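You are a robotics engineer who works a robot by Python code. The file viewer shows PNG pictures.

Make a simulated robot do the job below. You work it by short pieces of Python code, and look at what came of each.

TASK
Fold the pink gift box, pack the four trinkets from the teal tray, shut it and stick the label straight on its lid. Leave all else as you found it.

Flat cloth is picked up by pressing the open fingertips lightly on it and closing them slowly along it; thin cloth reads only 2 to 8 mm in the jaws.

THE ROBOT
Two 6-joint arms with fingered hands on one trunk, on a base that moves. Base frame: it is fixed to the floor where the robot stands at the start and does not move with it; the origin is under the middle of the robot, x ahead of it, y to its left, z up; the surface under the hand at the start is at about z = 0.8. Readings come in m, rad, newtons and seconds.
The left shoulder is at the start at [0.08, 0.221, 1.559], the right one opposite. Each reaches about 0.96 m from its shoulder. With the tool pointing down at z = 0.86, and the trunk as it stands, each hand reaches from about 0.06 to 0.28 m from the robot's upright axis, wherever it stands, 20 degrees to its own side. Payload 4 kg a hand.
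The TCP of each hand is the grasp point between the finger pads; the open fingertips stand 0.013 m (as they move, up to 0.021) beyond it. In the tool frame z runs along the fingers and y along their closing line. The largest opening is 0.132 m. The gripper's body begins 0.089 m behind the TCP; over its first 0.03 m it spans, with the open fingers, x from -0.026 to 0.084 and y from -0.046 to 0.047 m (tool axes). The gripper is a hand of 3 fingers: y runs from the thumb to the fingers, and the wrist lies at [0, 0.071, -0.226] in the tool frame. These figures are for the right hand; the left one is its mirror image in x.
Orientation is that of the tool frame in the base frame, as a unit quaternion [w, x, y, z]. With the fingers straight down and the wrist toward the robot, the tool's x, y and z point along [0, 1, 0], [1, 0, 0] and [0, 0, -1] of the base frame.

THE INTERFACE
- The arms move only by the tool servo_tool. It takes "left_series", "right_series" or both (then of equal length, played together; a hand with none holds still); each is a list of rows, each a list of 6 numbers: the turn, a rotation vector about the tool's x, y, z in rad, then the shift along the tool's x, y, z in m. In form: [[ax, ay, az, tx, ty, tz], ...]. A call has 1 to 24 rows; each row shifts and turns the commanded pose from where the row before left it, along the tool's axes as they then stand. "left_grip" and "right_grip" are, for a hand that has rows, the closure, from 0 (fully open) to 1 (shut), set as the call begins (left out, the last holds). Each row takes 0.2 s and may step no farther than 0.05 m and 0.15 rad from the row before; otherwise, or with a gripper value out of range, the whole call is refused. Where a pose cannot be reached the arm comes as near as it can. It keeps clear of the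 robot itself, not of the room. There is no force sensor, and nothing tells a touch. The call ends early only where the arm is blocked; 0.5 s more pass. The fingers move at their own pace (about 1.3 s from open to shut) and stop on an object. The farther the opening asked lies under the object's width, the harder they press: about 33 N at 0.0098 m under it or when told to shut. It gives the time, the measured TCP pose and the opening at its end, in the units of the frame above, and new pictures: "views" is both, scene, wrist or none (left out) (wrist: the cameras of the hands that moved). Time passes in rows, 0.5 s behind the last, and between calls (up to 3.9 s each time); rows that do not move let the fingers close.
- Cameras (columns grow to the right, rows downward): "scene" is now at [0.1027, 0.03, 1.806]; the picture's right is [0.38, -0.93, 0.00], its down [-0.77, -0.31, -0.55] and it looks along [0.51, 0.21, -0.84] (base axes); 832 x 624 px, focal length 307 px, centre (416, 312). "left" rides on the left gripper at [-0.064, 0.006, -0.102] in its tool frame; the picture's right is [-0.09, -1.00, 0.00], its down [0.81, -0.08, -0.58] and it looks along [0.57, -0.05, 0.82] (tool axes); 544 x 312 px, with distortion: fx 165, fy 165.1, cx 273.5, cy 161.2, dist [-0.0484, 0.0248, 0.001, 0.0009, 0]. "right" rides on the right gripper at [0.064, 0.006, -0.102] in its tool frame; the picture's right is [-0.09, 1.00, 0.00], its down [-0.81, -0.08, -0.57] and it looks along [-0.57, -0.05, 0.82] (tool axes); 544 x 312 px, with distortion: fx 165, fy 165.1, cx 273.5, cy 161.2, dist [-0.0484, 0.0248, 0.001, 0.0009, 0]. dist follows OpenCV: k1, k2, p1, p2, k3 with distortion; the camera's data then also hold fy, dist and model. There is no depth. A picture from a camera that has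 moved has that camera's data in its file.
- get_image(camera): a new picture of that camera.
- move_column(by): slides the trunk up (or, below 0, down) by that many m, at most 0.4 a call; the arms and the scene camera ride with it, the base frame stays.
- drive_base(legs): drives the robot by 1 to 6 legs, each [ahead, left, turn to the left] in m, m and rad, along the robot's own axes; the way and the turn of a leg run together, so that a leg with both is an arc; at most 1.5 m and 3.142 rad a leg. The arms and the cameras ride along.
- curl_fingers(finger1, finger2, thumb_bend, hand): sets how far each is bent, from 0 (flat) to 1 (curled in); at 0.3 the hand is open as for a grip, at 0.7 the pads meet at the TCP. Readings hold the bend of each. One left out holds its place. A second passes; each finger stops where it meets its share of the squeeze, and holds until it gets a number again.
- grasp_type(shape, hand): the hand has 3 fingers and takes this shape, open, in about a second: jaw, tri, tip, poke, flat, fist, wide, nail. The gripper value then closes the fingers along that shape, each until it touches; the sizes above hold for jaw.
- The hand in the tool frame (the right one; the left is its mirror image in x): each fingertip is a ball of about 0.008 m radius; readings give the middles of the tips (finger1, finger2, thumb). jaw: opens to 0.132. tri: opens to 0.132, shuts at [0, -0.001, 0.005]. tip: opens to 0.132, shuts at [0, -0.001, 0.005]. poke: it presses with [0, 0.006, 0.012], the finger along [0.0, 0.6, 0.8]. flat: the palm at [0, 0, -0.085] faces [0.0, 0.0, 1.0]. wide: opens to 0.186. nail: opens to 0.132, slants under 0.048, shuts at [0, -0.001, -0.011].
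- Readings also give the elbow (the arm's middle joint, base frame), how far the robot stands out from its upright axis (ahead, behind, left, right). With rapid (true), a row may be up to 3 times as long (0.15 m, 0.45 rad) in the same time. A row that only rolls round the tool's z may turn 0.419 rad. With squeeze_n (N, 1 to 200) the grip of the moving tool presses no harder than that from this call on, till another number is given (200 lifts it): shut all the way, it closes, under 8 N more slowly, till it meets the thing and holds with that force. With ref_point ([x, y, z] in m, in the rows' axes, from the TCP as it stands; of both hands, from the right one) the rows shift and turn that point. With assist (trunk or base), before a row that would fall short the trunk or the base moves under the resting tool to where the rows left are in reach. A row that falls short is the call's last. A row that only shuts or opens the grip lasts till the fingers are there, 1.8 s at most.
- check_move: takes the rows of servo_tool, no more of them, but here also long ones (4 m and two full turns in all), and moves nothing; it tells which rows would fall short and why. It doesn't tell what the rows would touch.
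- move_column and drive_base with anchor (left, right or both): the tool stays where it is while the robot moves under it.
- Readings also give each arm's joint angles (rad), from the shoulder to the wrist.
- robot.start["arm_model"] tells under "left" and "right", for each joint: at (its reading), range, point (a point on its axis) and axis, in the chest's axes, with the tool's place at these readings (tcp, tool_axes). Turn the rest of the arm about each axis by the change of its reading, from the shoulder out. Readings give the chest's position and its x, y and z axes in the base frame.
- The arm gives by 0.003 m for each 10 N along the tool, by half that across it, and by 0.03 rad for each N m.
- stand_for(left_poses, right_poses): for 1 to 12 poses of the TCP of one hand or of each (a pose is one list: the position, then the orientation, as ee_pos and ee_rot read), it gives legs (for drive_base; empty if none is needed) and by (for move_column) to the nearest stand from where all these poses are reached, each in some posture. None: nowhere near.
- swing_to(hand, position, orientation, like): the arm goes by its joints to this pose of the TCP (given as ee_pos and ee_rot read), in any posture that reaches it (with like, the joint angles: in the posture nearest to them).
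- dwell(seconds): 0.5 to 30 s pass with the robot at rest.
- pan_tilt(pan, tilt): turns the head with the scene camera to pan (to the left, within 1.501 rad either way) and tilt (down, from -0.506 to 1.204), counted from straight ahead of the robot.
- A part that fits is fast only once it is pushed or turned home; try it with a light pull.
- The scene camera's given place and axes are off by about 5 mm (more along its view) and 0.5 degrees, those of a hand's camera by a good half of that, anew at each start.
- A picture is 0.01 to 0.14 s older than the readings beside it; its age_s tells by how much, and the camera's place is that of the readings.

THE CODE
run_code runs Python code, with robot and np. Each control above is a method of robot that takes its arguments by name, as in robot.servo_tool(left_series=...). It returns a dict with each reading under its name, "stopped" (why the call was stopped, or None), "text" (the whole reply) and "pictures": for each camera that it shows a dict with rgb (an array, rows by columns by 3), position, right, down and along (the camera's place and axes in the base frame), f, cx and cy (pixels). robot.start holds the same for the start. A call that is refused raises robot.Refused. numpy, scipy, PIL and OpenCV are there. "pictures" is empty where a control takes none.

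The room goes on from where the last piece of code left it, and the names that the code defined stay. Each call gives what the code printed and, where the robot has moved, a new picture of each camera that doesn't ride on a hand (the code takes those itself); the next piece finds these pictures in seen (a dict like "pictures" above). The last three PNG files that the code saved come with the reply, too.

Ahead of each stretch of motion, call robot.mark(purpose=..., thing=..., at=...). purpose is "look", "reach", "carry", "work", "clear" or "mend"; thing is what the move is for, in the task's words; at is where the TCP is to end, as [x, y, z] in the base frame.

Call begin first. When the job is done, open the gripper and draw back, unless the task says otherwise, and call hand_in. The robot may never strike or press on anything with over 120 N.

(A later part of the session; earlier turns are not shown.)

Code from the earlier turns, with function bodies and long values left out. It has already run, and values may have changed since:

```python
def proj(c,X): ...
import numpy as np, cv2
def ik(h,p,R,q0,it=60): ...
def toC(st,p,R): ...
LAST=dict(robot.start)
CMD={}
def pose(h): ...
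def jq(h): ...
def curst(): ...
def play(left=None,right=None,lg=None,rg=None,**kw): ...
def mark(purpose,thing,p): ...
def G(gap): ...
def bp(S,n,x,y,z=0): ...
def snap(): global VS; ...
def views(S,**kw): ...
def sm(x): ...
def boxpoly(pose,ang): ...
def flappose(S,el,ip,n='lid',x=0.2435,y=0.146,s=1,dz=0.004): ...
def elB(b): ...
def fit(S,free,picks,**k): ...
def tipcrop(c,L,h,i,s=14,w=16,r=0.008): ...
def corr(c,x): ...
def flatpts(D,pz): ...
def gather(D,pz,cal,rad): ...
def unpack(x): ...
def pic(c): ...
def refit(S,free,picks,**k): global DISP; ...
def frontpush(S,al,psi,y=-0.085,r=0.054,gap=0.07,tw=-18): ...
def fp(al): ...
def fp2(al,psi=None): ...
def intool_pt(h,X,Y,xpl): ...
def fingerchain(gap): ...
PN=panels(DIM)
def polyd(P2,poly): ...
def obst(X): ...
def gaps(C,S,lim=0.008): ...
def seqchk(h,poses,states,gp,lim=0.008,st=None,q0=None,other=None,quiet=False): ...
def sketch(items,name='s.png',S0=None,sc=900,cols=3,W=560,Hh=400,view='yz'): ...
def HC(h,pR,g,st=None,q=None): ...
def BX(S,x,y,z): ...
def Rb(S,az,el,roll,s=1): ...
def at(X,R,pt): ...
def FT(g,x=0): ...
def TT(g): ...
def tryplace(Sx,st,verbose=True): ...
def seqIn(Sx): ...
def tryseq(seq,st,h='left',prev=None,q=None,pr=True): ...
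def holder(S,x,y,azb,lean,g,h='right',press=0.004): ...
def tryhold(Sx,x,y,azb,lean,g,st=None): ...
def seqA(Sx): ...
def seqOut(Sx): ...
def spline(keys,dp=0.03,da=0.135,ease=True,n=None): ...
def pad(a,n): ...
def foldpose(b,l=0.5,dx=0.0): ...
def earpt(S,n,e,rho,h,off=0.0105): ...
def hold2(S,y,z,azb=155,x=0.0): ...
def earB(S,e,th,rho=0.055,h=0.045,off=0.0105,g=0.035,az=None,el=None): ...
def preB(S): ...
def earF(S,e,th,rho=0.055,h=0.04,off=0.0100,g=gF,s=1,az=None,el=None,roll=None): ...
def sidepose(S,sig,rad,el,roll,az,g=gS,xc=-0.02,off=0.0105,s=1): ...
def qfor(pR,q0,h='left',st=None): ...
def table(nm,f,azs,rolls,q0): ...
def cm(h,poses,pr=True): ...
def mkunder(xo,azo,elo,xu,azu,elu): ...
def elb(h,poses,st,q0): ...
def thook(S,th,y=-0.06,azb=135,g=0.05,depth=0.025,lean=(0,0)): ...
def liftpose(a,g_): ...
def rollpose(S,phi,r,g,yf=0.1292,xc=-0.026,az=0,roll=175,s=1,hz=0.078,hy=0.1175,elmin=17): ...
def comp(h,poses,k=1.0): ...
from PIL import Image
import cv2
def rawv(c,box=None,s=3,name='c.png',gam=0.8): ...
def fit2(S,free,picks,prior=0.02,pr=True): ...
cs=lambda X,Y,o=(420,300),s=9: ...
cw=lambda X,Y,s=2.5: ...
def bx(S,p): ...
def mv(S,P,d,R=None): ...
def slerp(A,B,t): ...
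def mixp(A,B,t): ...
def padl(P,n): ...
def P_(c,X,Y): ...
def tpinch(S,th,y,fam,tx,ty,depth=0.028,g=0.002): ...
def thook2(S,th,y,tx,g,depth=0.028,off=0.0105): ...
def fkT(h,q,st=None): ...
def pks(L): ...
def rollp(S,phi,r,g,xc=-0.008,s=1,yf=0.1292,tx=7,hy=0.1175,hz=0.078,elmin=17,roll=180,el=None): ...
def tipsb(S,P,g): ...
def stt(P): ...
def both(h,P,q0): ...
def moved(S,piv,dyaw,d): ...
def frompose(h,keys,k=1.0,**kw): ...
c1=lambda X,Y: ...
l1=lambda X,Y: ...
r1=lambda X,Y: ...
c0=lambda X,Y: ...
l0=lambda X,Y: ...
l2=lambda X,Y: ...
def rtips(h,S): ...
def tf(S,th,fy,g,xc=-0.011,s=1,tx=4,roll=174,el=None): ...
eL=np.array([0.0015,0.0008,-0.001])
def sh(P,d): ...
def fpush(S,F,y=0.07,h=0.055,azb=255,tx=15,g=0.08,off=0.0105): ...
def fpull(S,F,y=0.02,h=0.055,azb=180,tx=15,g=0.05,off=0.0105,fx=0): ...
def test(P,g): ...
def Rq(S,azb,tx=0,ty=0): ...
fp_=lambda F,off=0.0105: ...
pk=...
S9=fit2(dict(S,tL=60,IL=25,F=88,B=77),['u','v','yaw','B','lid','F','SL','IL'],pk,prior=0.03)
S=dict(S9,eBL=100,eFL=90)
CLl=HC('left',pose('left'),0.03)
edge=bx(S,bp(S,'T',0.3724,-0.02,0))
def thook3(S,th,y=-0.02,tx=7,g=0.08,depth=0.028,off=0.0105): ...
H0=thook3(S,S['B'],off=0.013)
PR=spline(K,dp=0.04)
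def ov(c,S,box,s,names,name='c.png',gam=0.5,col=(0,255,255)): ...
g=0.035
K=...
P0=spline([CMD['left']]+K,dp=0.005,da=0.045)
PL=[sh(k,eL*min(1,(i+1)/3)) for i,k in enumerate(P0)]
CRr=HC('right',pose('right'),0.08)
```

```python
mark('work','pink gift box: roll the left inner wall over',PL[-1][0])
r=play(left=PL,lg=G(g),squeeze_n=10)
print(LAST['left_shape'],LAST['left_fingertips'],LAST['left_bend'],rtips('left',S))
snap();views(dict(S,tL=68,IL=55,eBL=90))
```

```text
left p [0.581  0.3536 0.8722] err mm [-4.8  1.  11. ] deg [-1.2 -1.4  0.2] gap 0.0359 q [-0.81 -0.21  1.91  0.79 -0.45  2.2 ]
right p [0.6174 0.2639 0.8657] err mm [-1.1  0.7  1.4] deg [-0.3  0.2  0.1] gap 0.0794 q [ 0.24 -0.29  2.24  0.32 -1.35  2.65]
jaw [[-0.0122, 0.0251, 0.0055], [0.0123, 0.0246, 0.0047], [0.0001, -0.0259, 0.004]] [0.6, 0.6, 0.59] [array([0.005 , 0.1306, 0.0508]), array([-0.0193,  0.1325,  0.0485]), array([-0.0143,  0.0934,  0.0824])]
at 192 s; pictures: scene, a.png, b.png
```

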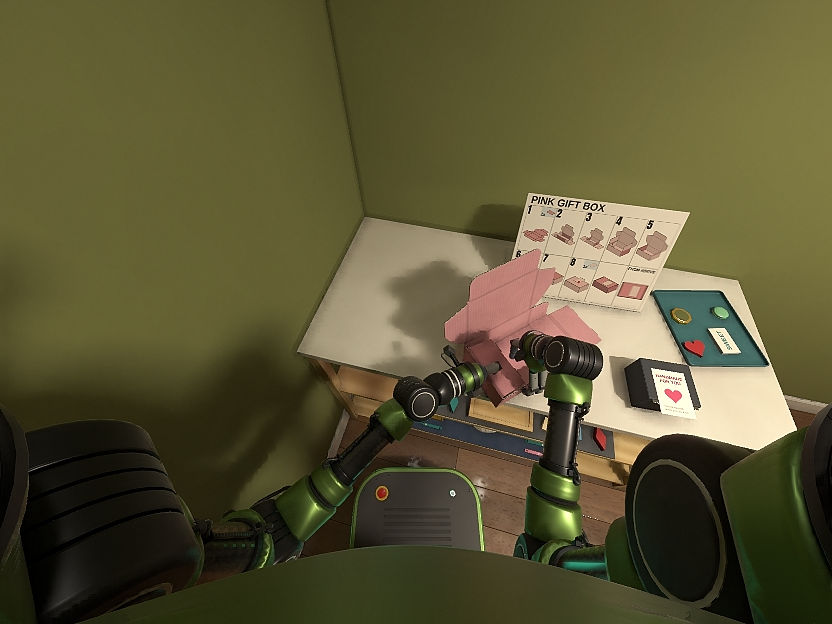

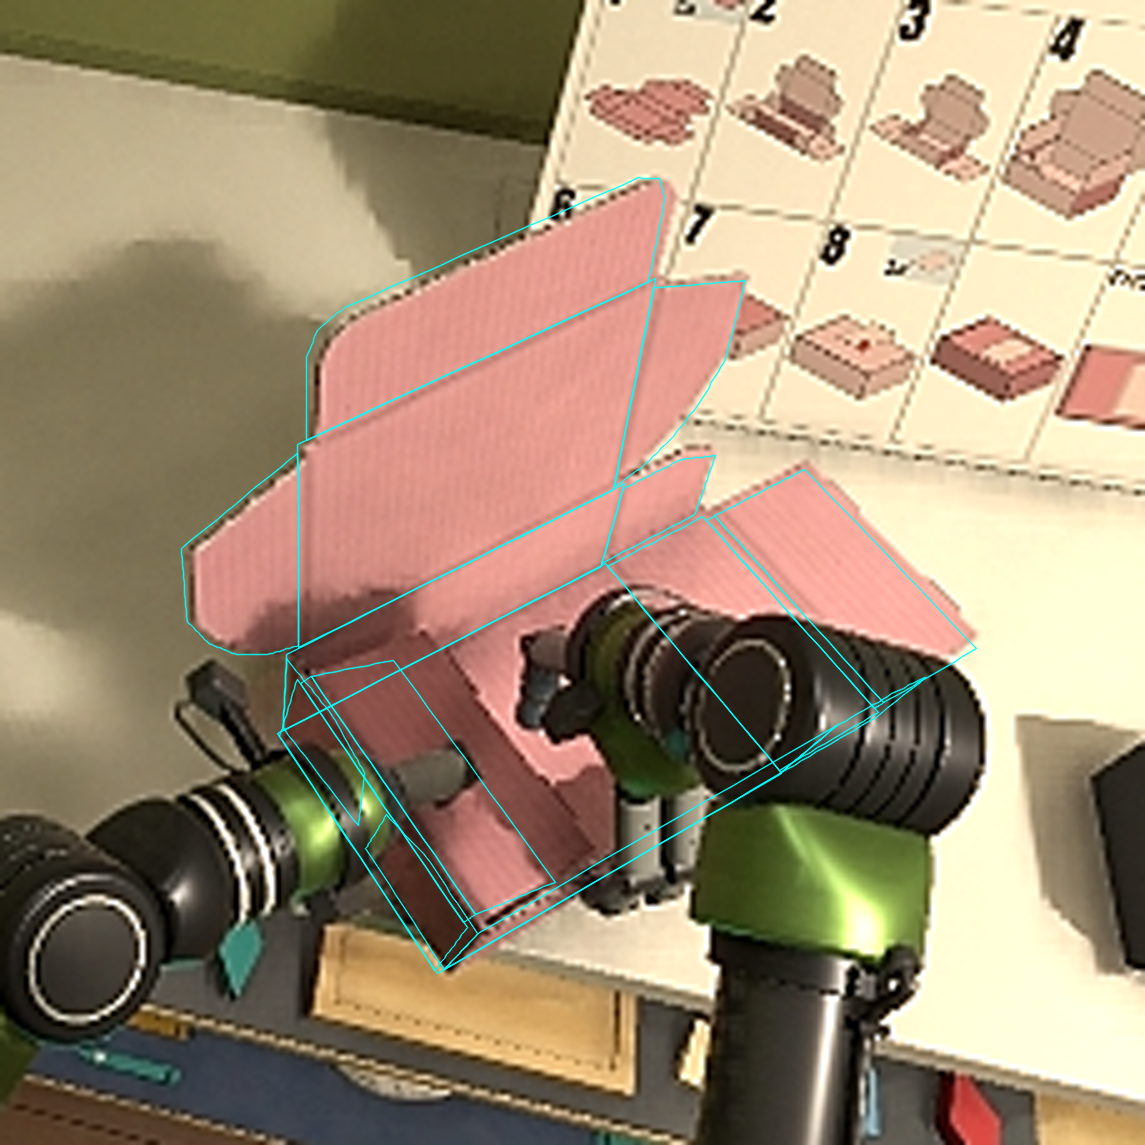

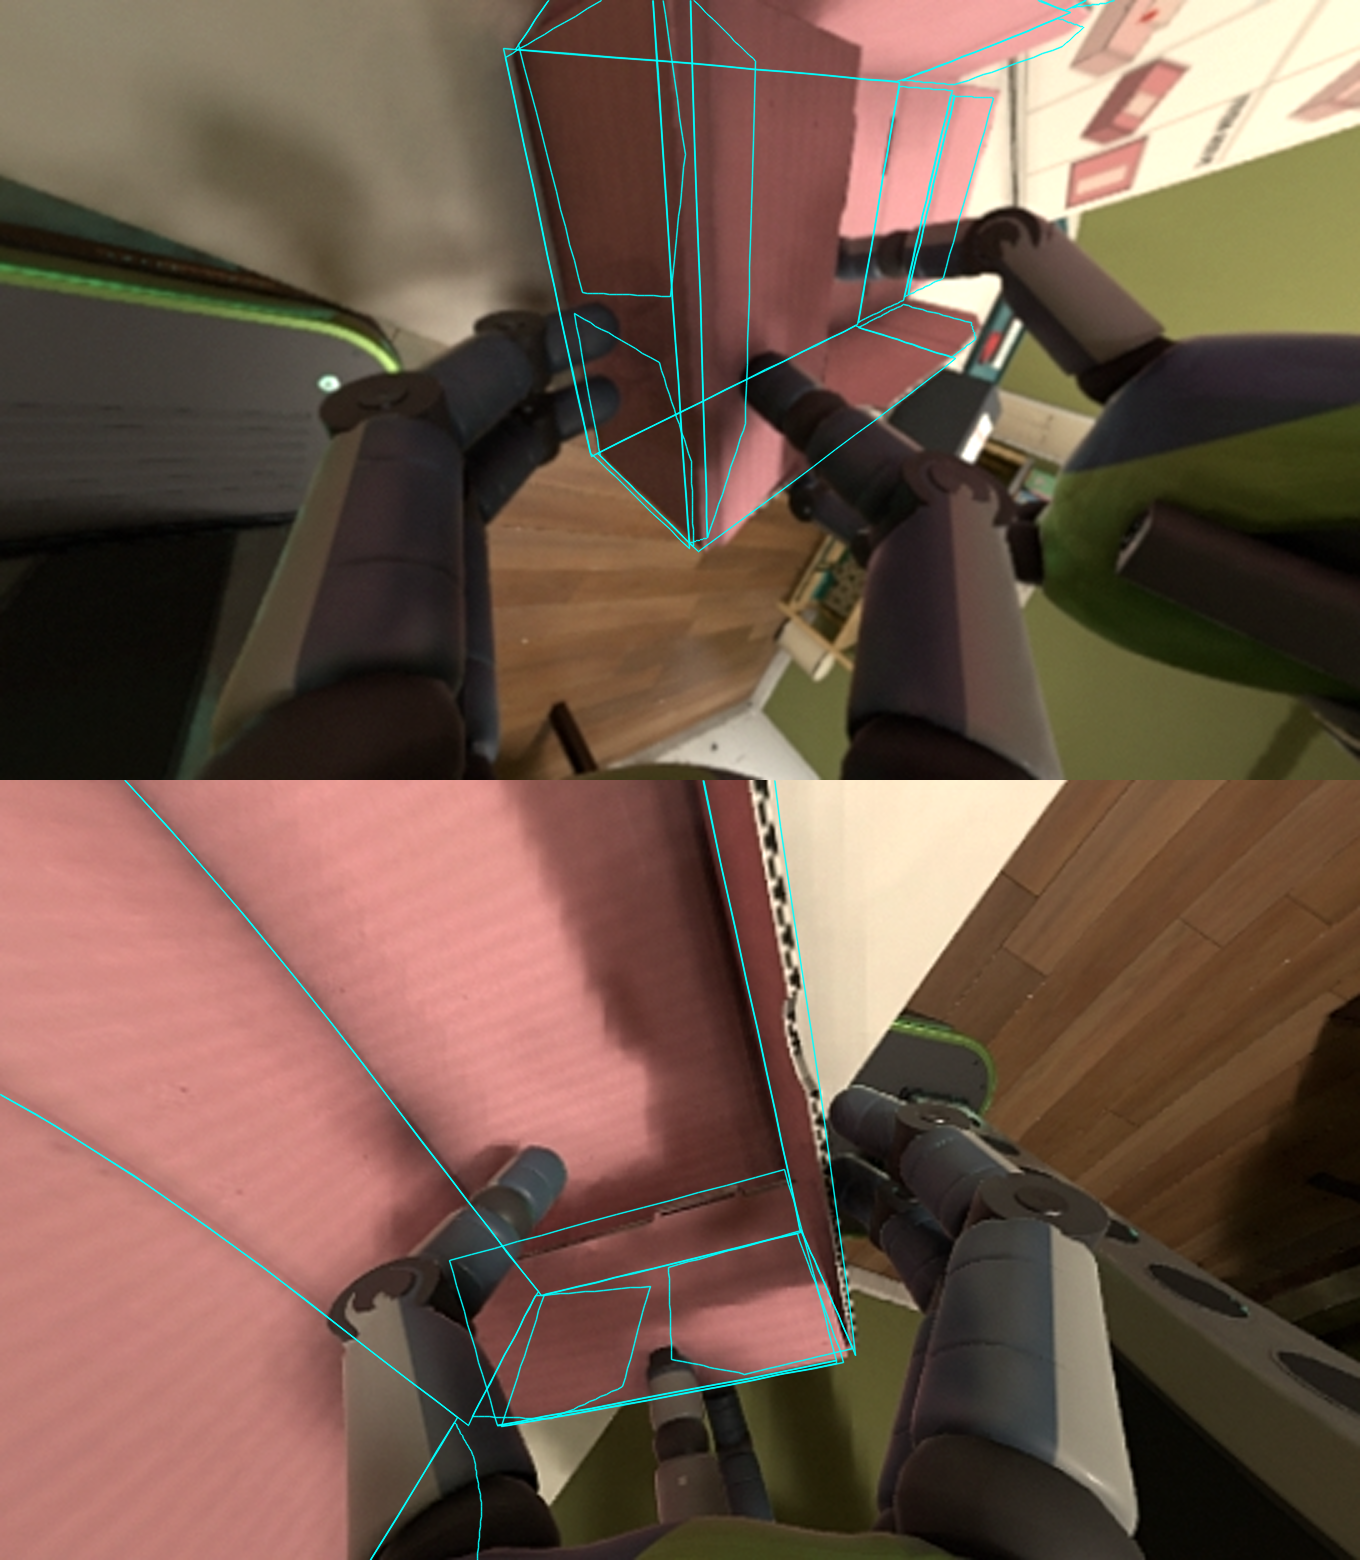

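```python
pk=pks([('scene','IR',(-0.0722,-0.2747),977,637),('scene','IR',(0.0722,-0.2747),806,461),('scene','base',(0.0772,-0.1187),608,563),('scene','base',(-0.0772,0.1207,-0.002),445,973),
('scene','T',('e',(0.3724,-0.08),(0.3724,0.08)),450,267),('scene','dL',(0.2717,0.1736),192,553),('scene','dR',(0.2717,-0.1736),745,273),('scene','lid',(0.3027,0.1073),306,448),('scene','IL',(0.0722,0.2747),423,631),('scene','IL',(-0.0722,0.2747),596,858),('scene','eBR',(0.1342,-0.1881),714,447),
('right','F',('e',(-0.1527,-0.1,-0.001),(-0.1527,0.1,-0.001)),775,880),('right','F',(-0.1527,0.1151,-0.001),855,1335),('right','IL',('e',(-0.0722,0.2747,-0.001),(0.0722,0.2747,-0.001)),600,1234),('right','base',('e',(0.0772,-0.1),(0.0772,0.1)),300,990),
('left','base',(0.0752,0.1207,-0.002),512,55),('left','IL',(0.0722,0.2747,-0.002),862,47),('left','SL',(-0.0752,0.1937,-0.002),702,549),('left','SL',('e',(-0.0752,0.1937,-0.002),(0.0752,0.1937,-0.002)),674,100),('left','tL',('e',(-0.0752,0.2007,-0.002),(0.0752,0.2007,-0.002)),710,100)])
S9=fit2(dict(S,tL=60,IL=42,F=88),['u','v','yaw','B','lid','F','SL','tL','IL'],pk,prior=0.03)
print(rtips('left',S9),rtips('right',S9))
rawv('scene',(455,335,530,415),14,'c.png',0.6)
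rawv('left',(200,0,380,240),5,'d.png',0.5)
rawv('right',(170,140,360,270),7,'e.png',0.5)
```

```text
{'u': 0.6709, 'v': 0.2703, 'yaw': 42.6136, 'B': 78.4625, 'lid': -1.1092, 'F': 89.1564, 'SL': 89.7065, 'tL': 37.2957, 'IL': 65.2048} res [ 0.3 -0.3 -0.4 -0.4  0.1 -1.4  0.1 -0.4 -0.   0.1 -0.8  0.7  0.2  0.6 -0.7 -0.3 -0.8 -0.5 -1.7  0.2 -0.2  0.4 -0.1  3.4  0.1 -0.1  0.6  3.1 -0.4 -1.  -0.8
 -2.8  1.1 -0.7]
[array([0.0063, 0.1368, 0.0508]), array([-0.018 ,  0.139 ,  0.0485]), array([-0.0137,  0.0998,  0.0824])] [array([-0.0928,  0.0306,  0.0583]), array([-0.0867,  0.0537,  0.0577]), array([0.0037, 0.0206, 0.057 ])]
at 192 s; pictures: c.png, d.png, e.png
```

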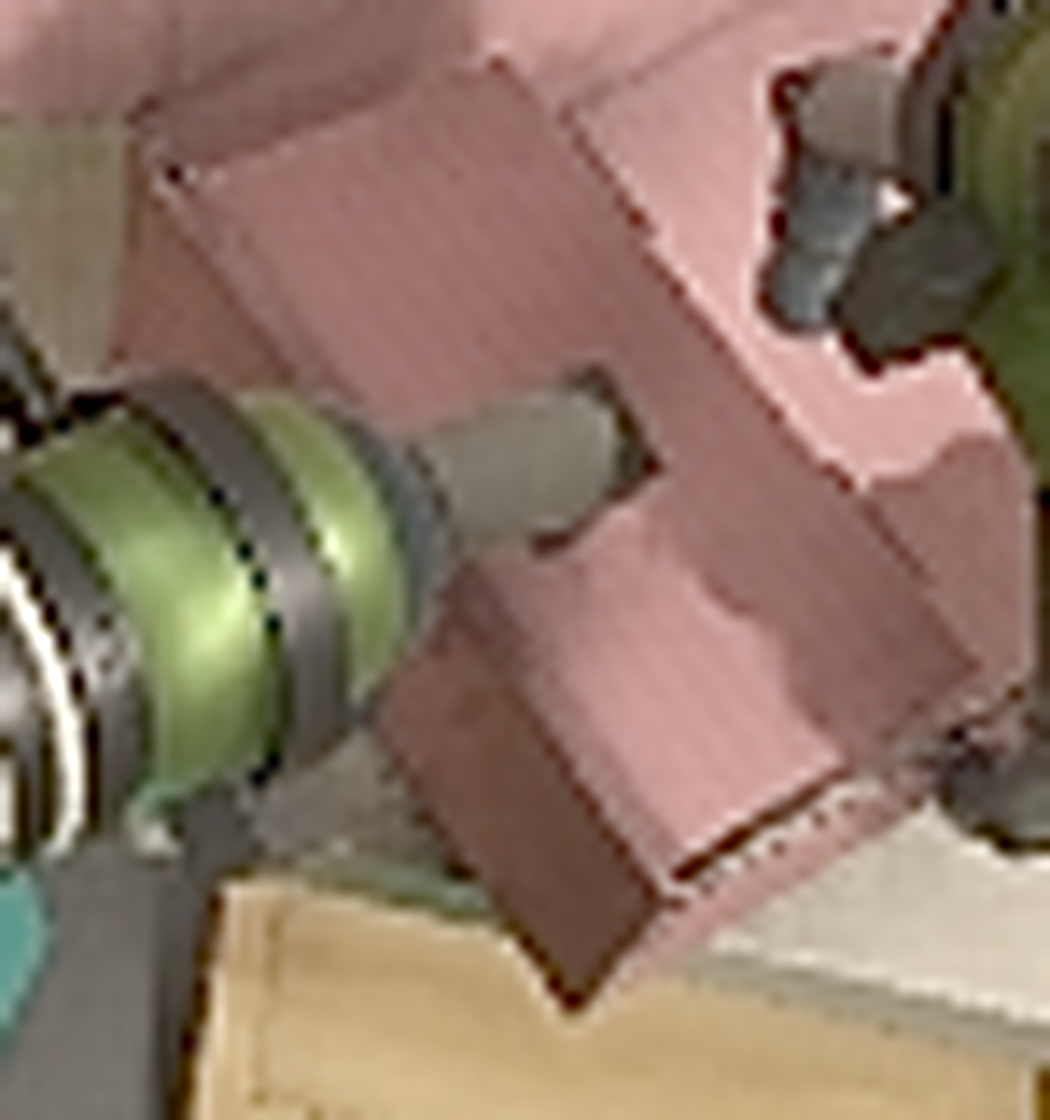

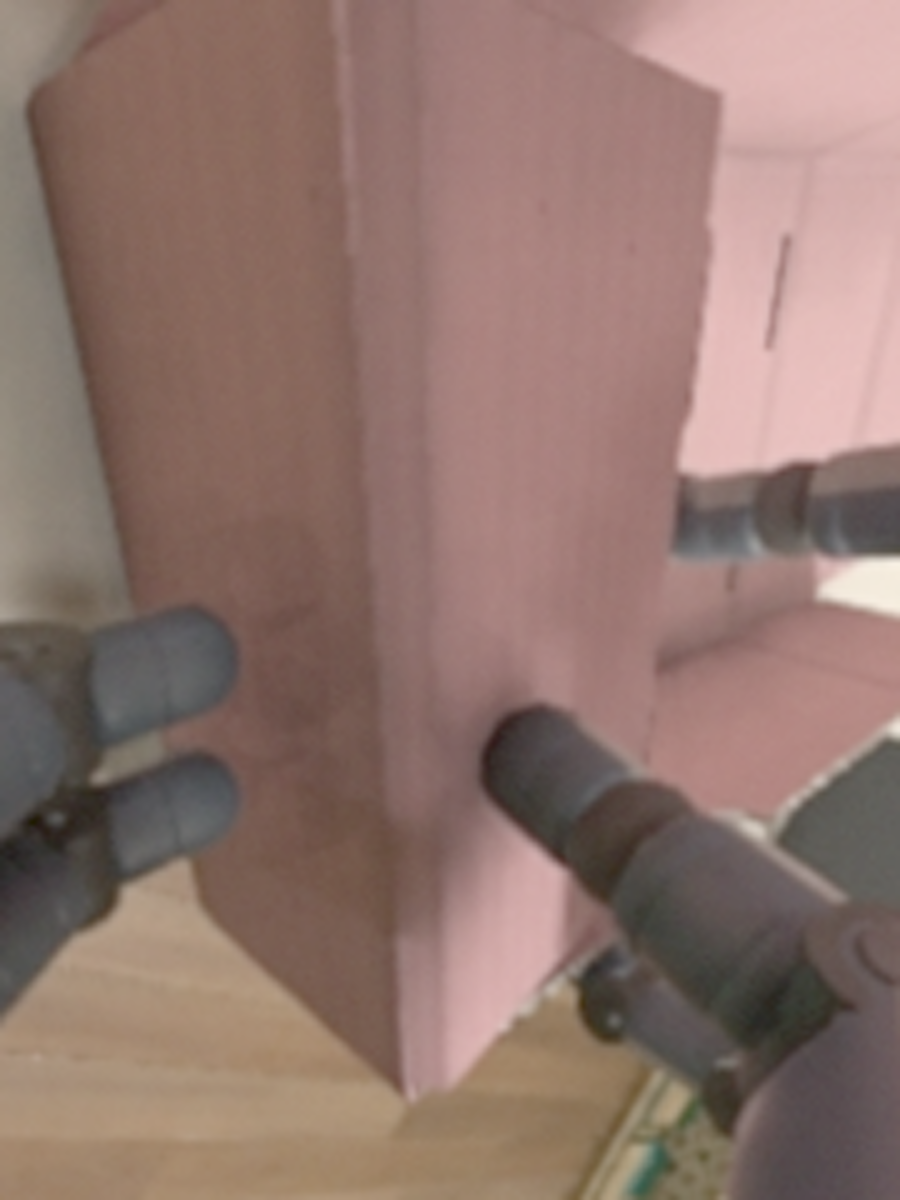

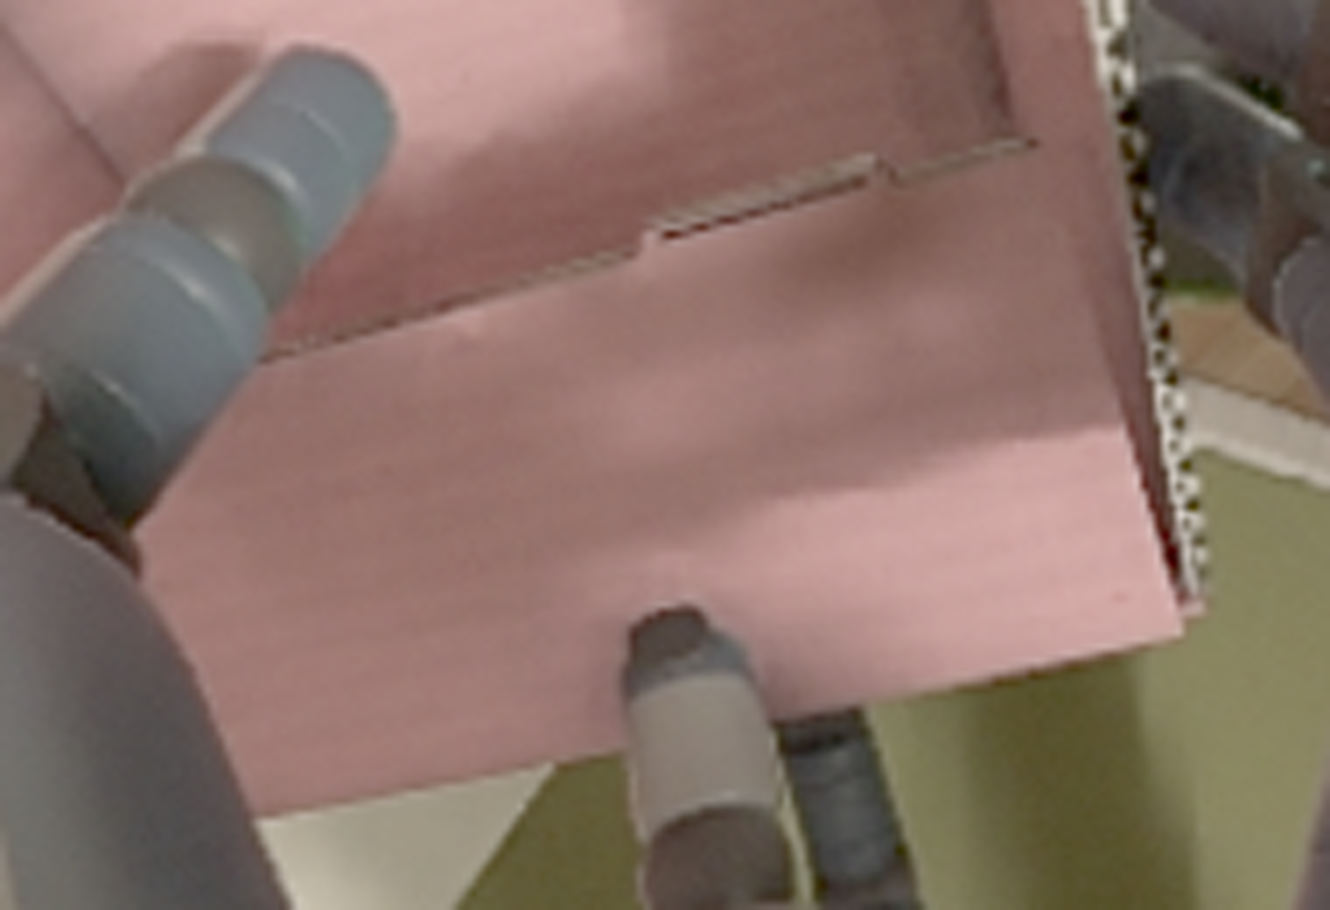

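```python
S=dict(S9)
rawv('scene',(458,336,482,358),45,'c.png',0.7)
ov('scene',S,(458,336,482,358),45,[('eBL',dict(S,eBL=91),(0,255,255)),('eBL',dict(S,eBL=106),(255,255,0)),('SL',S,(0,255,0)),('IL',S,(0,0,255))],'d.png',0.7)
st=curst()
for h in('left','right'):
    q=jq(h);a=fkT(h,q);qc=ik(h,*toC(st,CMD[h][0]+(a[0]-pose(h)[0]),CMD[h][1]@pose(h)[1].T@a[1]),q)[0];print(h,np.round(q-qc,4))
```

```text
left [-0.0056 -0.0237  0.035   0.0191  0.0215 -0.0168]
right [-0.0071  0.0002  0.005  -0.0083 -0.0068  0.0055]
at 192 s; pictures: c.png, d.png
```

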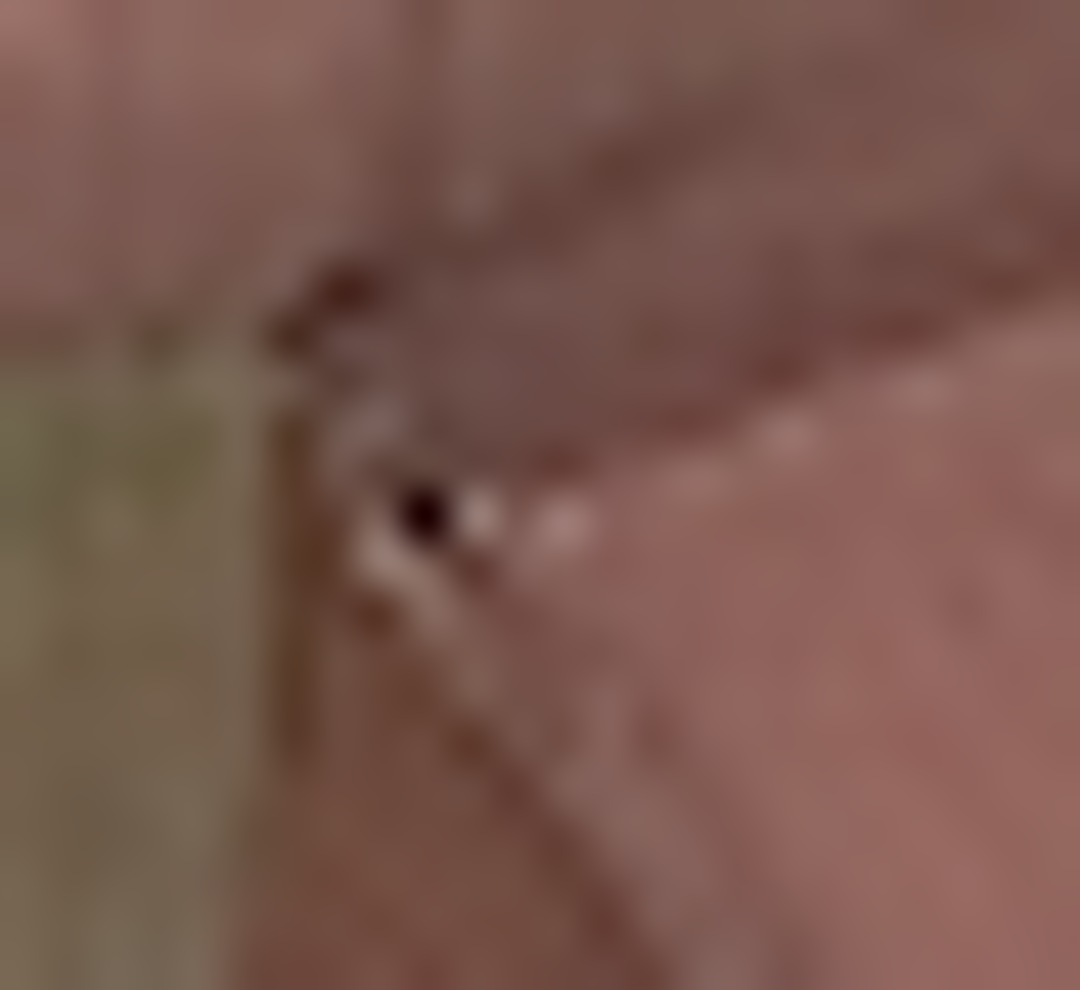

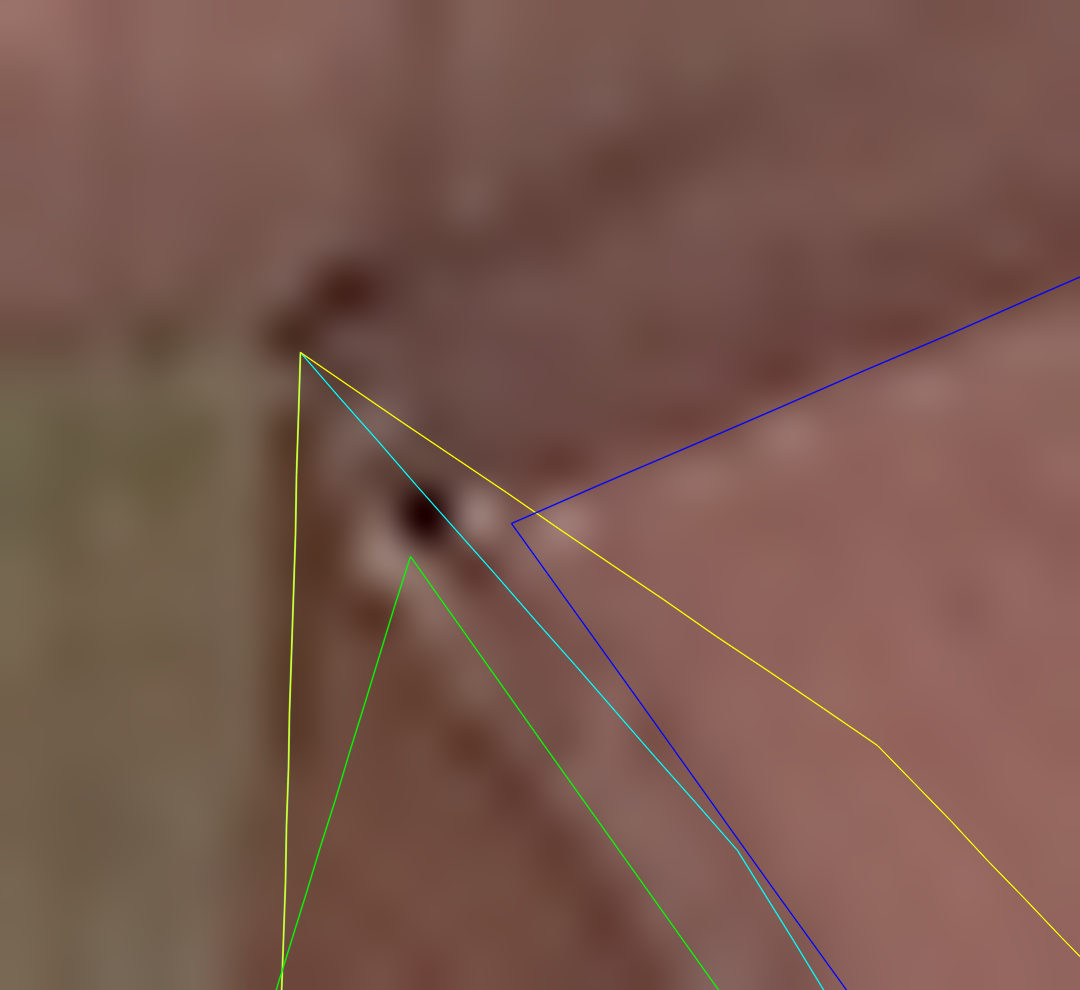

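```python
S.update(eBL=91,eFL=90,tL=55,IL=47)
g=0.027
print(tipsb(S,CMD['left'],g))
K=[tf(S,th,None,g,xc=-0.011,tx=t,roll=ro,el=e) for th,e,t,ro in (((0.0955,0.063),56,2,173),((0.0905,0.056),63,1,175),((0.0875,0.051),71,0,177))]
P0=spline([CMD['left']]+K,dp=0.005,da=0.05)
for k in P0: print(tipsb(S,k,g))
PL=[sh(k,eL*min(1,(i+1)/3)) for i,k in enumerate(P0)]
seqchk('left',P0,[dict(S,tL=65,IL=40+5*i) for i in range(len(P0))],[g]*len(P0),0.008,other=CRr)
Pf=[tf(S,(0.1005,0.05),None,0.011,xc=-0.008,tx=t,roll=ro,el=e) for e,t,ro in((80,0,179),(88,-2,180))]
seqchk('left',P0+Pf,[dict(S,tL=90,IL=90)]*(len(P0)+2),[0.011]*(len(P0)+2),-1,other=CRr)
ok=cm('left',PL+Pf)
```

```text
[array([-0.0153,  0.1331,  0.0397]), array([0.0084, 0.1308, 0.0428]), array([-0.0102,  0.0981,  0.0686])]
[array([-0.0162,  0.1328,  0.0384]), array([0.0075, 0.1306, 0.0411]), array([-0.0106,  0.0971,  0.0662])]
[array([-0.0176,  0.1322,  0.0367]), array([0.0062, 0.1302, 0.039 ]), array([-0.011 ,  0.0954,  0.0628])]
[array([-0.0184,  0.1313,  0.0355]), array([0.0055, 0.1295, 0.0374]), array([-0.0111,  0.0934,  0.0598])]
[array([-0.0188,  0.1303,  0.0347]), array([0.0051, 0.1286, 0.0362]), array([-0.011 ,  0.0914,  0.0572])]
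[array([-0.0194,  0.1298,  0.0346]), array([0.0046, 0.1282, 0.0358]), array([-0.011 ,  0.0899,  0.0551])]
[array([-0.0199,  0.1295,  0.0347]), array([0.004 , 0.128 , 0.0356]), array([-0.011 ,  0.0887,  0.0532])]
[array([-0.0204,  0.1293,  0.0352]), array([0.0035, 0.128 , 0.0357]), array([-0.011 ,  0.0878,  0.0516])]
[array([-0.0207,  0.1293,  0.0355]), array([0.0033, 0.1281, 0.036 ]), array([-0.011 ,  0.0875,  0.051 ])]
left 8 rows; ikerr 0.0000 margin [1.03 0.98 0.7  2.14 1.18 0.23] max step 0.12 other (np.float64(0.039), 'palm', 'body', 7) q end [-0.84 -0.02  1.83  0.31 -0.82  2.77]
    ('f12', 'eBL') rows 0-7 min 4.5 mm at 4
    ('f12', 'SL') rows 0-7 min -1.9 mm at 5
    ('f22', 'eFL') rows 0-7 min 3.2 mm at 6
    ('f22', 'SL') rows 0-7 min -0.6 mm at 6
    ('th1', 'IL') rows 0-6 min 1.8 mm at 2
    ('th2', 'tL') rows 0-0 min 6.1 mm at 0
    ('th2', 'IL') rows 0-7 min -8.0 mm at 1
    ('f12', 'eFL') rows 2-7 min 4.8 mm at 7
left 10 rows; ikerr 0.0000 margin [1.01 0.98 0.7  2.14 0.82 0.06] max step 0.20 other (np.float64(0.014), 'palm', 'body', 9) q end [-0.86  0.15  1.75  0.18 -1.18  2.94]
   CM: every row is in reach
at 192 s; pictures: scene
```

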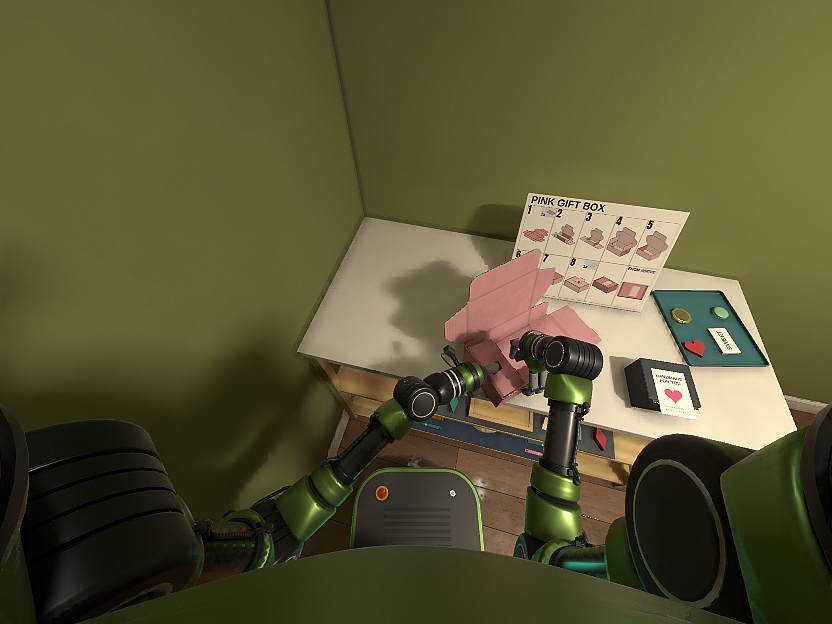

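```python
mark('work','pink gift box: roll the left inner wall over',PL[-1][0])
r=play(left=PL,lg=G(g),squeeze_n=12)
print(LAST['left_shape'],LAST['left_fingertips'],LAST['left_bend'],rtips('left',S))
snap();views(dict(S,tL=70,IL=75))
```

```text
left p [0.5903 0.345  0.8688] err mm [-0.4 -0.5 19.3] deg [-1.7 -2.1  0. ] gap 0.0365 q [-0.85 -0.04  1.89  0.3  -0.81  2.78]
right p [0.6172 0.2637 0.8657] err mm [-1.3  0.6  1.4] deg [-0.3  0.2  0.1] gap 0.0799 q [ 0.24 -0.29  2.24  0.32 -1.35  2.65]
jaw [[-0.0112, 0.0229, 0.005], [0.0118, 0.0214, 0.0038], [0.0001, -0.0236, 0.0012]] [0.61, 0.62, 0.58] [array([0.0037, 0.1284, 0.053 ]), array([-0.0194,  0.1286,  0.0541]), array([-0.0101,  0.0872,  0.0734])]
at 194 s; pictures: scene, a.png, b.png
```

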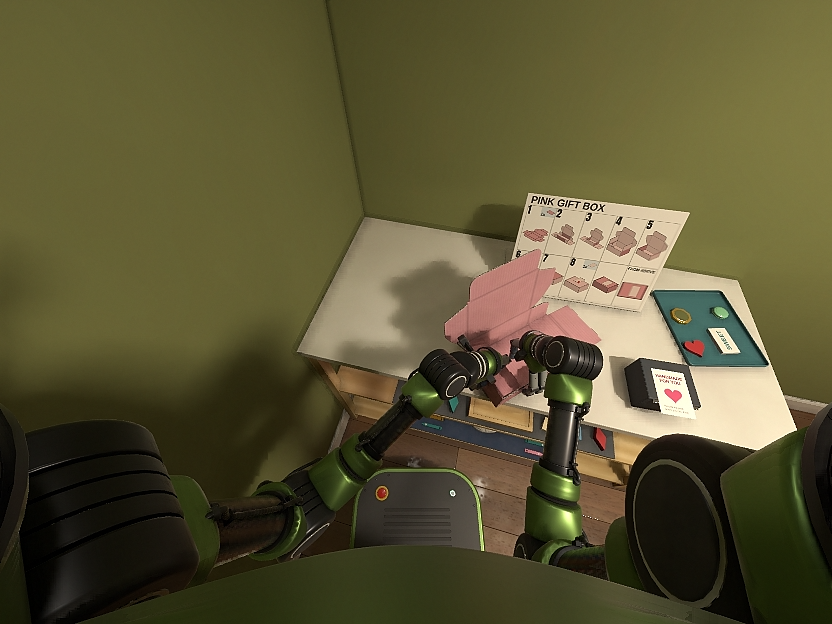

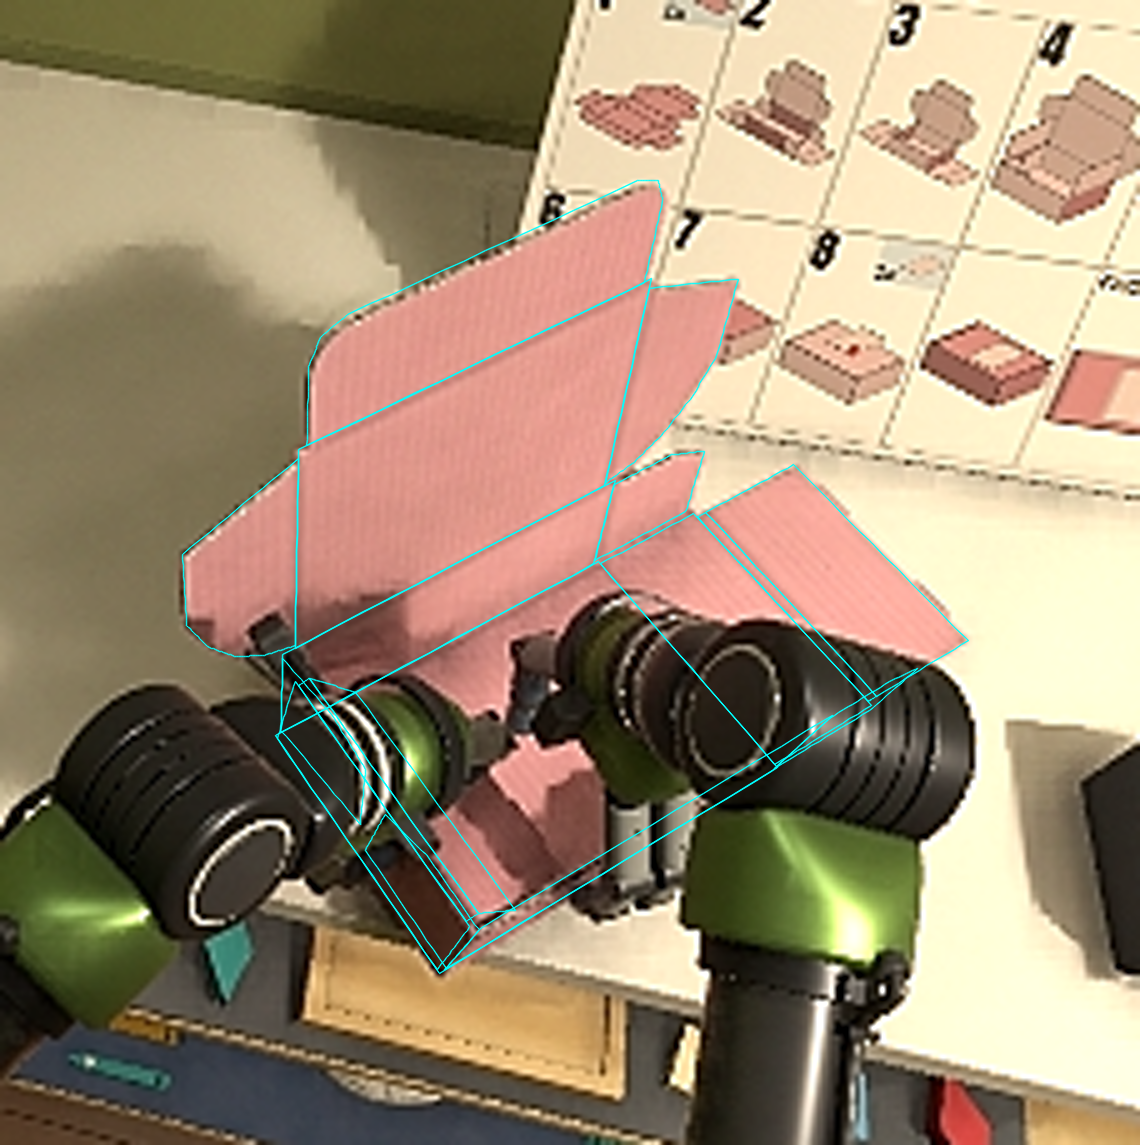

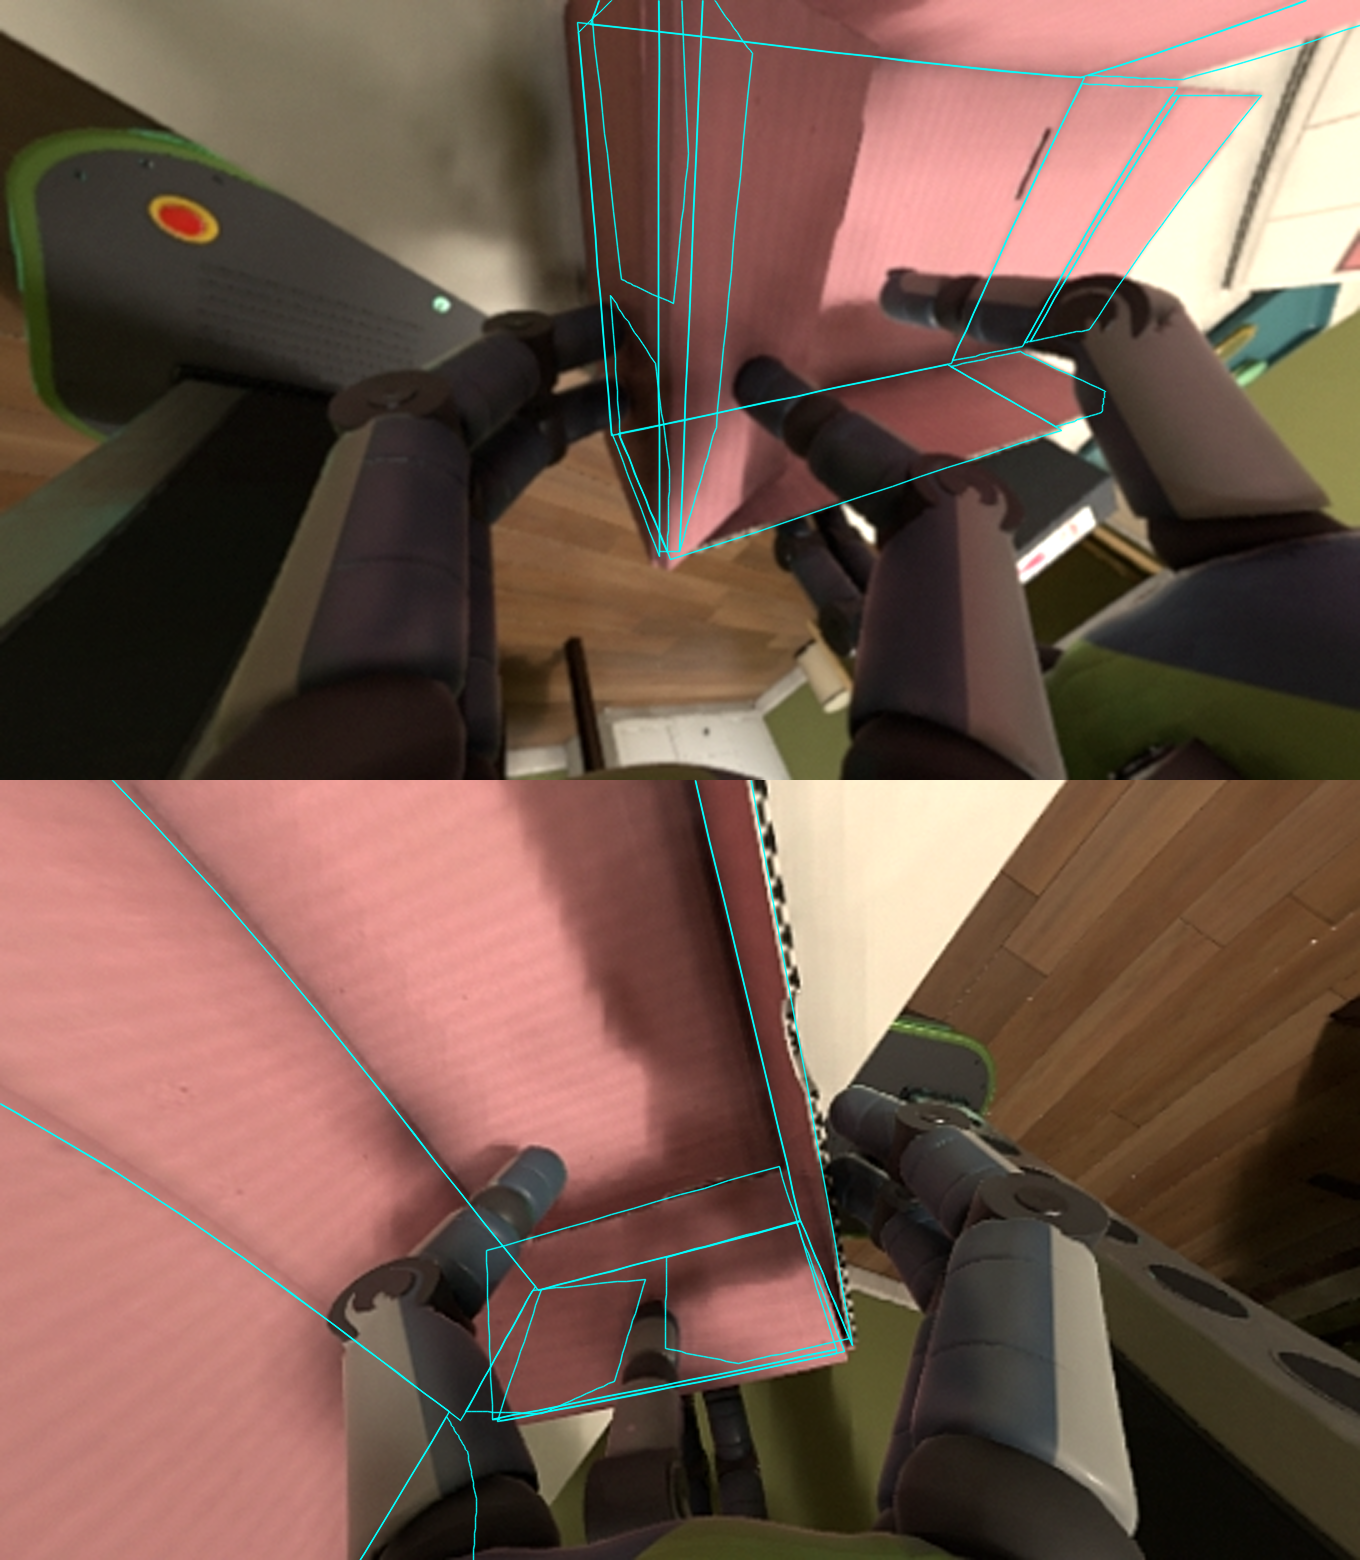

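```python
g=0.012
Pa=tf(S,(0.1295-0.029*np.sin(np.radians(77)),0.048),0.1295,g,xc=-0.009,tx=0,roll=178.5)
print(tipsb(S,CMD['left'],g),tipsb(S,Pa,g))
Pa=sh(Pa,eL)
P1=(Pa[0]*0.75+CMD['left'][0]*0.25,slerp(CMD['left'][1],Pa[1],0.3))
PL=[P1,(Pa[0],slerp(CMD['left'][1],Pa[1],0.6)),Pa,Pa,Pa,Pa]
if cm('left',PL):
    mark('work','pink gift box: press the left inner wall out against the ears',Pa[0])
    r=play(left=PL,lg=G(0.006),squeeze_n=14)
    print(LAST['left_shape'],LAST['left_fingertips'],LAST['left_bend'],rtips('left',S))
    print([l for l in r['text'].split('\n') if not any(l.startswith(k) for k in('left','right','t:','trunk','robot','stands','chest','head'))])
    snap();views(dict(S,tL=70,IL=100))
```

```text
[array([-0.0194,  0.1218,  0.037 ]), array([0.0045, 0.1206, 0.0374]), array([-0.009 ,  0.0942,  0.0476])] [array([-0.0202,  0.1296,  0.0404]), array([0.0038, 0.129 , 0.0406]), array([-0.009 ,  0.1012,  0.048 ])]
   CM: every row is in reach
left p [0.5868 0.3462 0.8696] err mm [-0.3 -5.  19.1] deg [-2.2 -2.3 -0. ] gap 0.038 q [-0.86  0.01  1.88  0.23 -0.93  2.86]
right p [0.617  0.2634 0.865 ] err mm [-1.5  0.2  0.7] deg [-0.3  0.  -0.1] gap 0.0799 q [ 0.24 -0.29  2.24  0.32 -1.35  2.65]
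jaw [[-0.0112, 0.0229, 0.005], [0.0118, 0.0214, 0.0038], [0.0005, -0.0271, 0.0014]] [0.61, 0.62, 0.57] [array([0.0013, 0.1331, 0.0555]), array([-0.0218,  0.1326,  0.0568]), array([-0.0118,  0.0864,  0.0728])]
[]
at 198 s; pictures: scene, a.png, b.png
```

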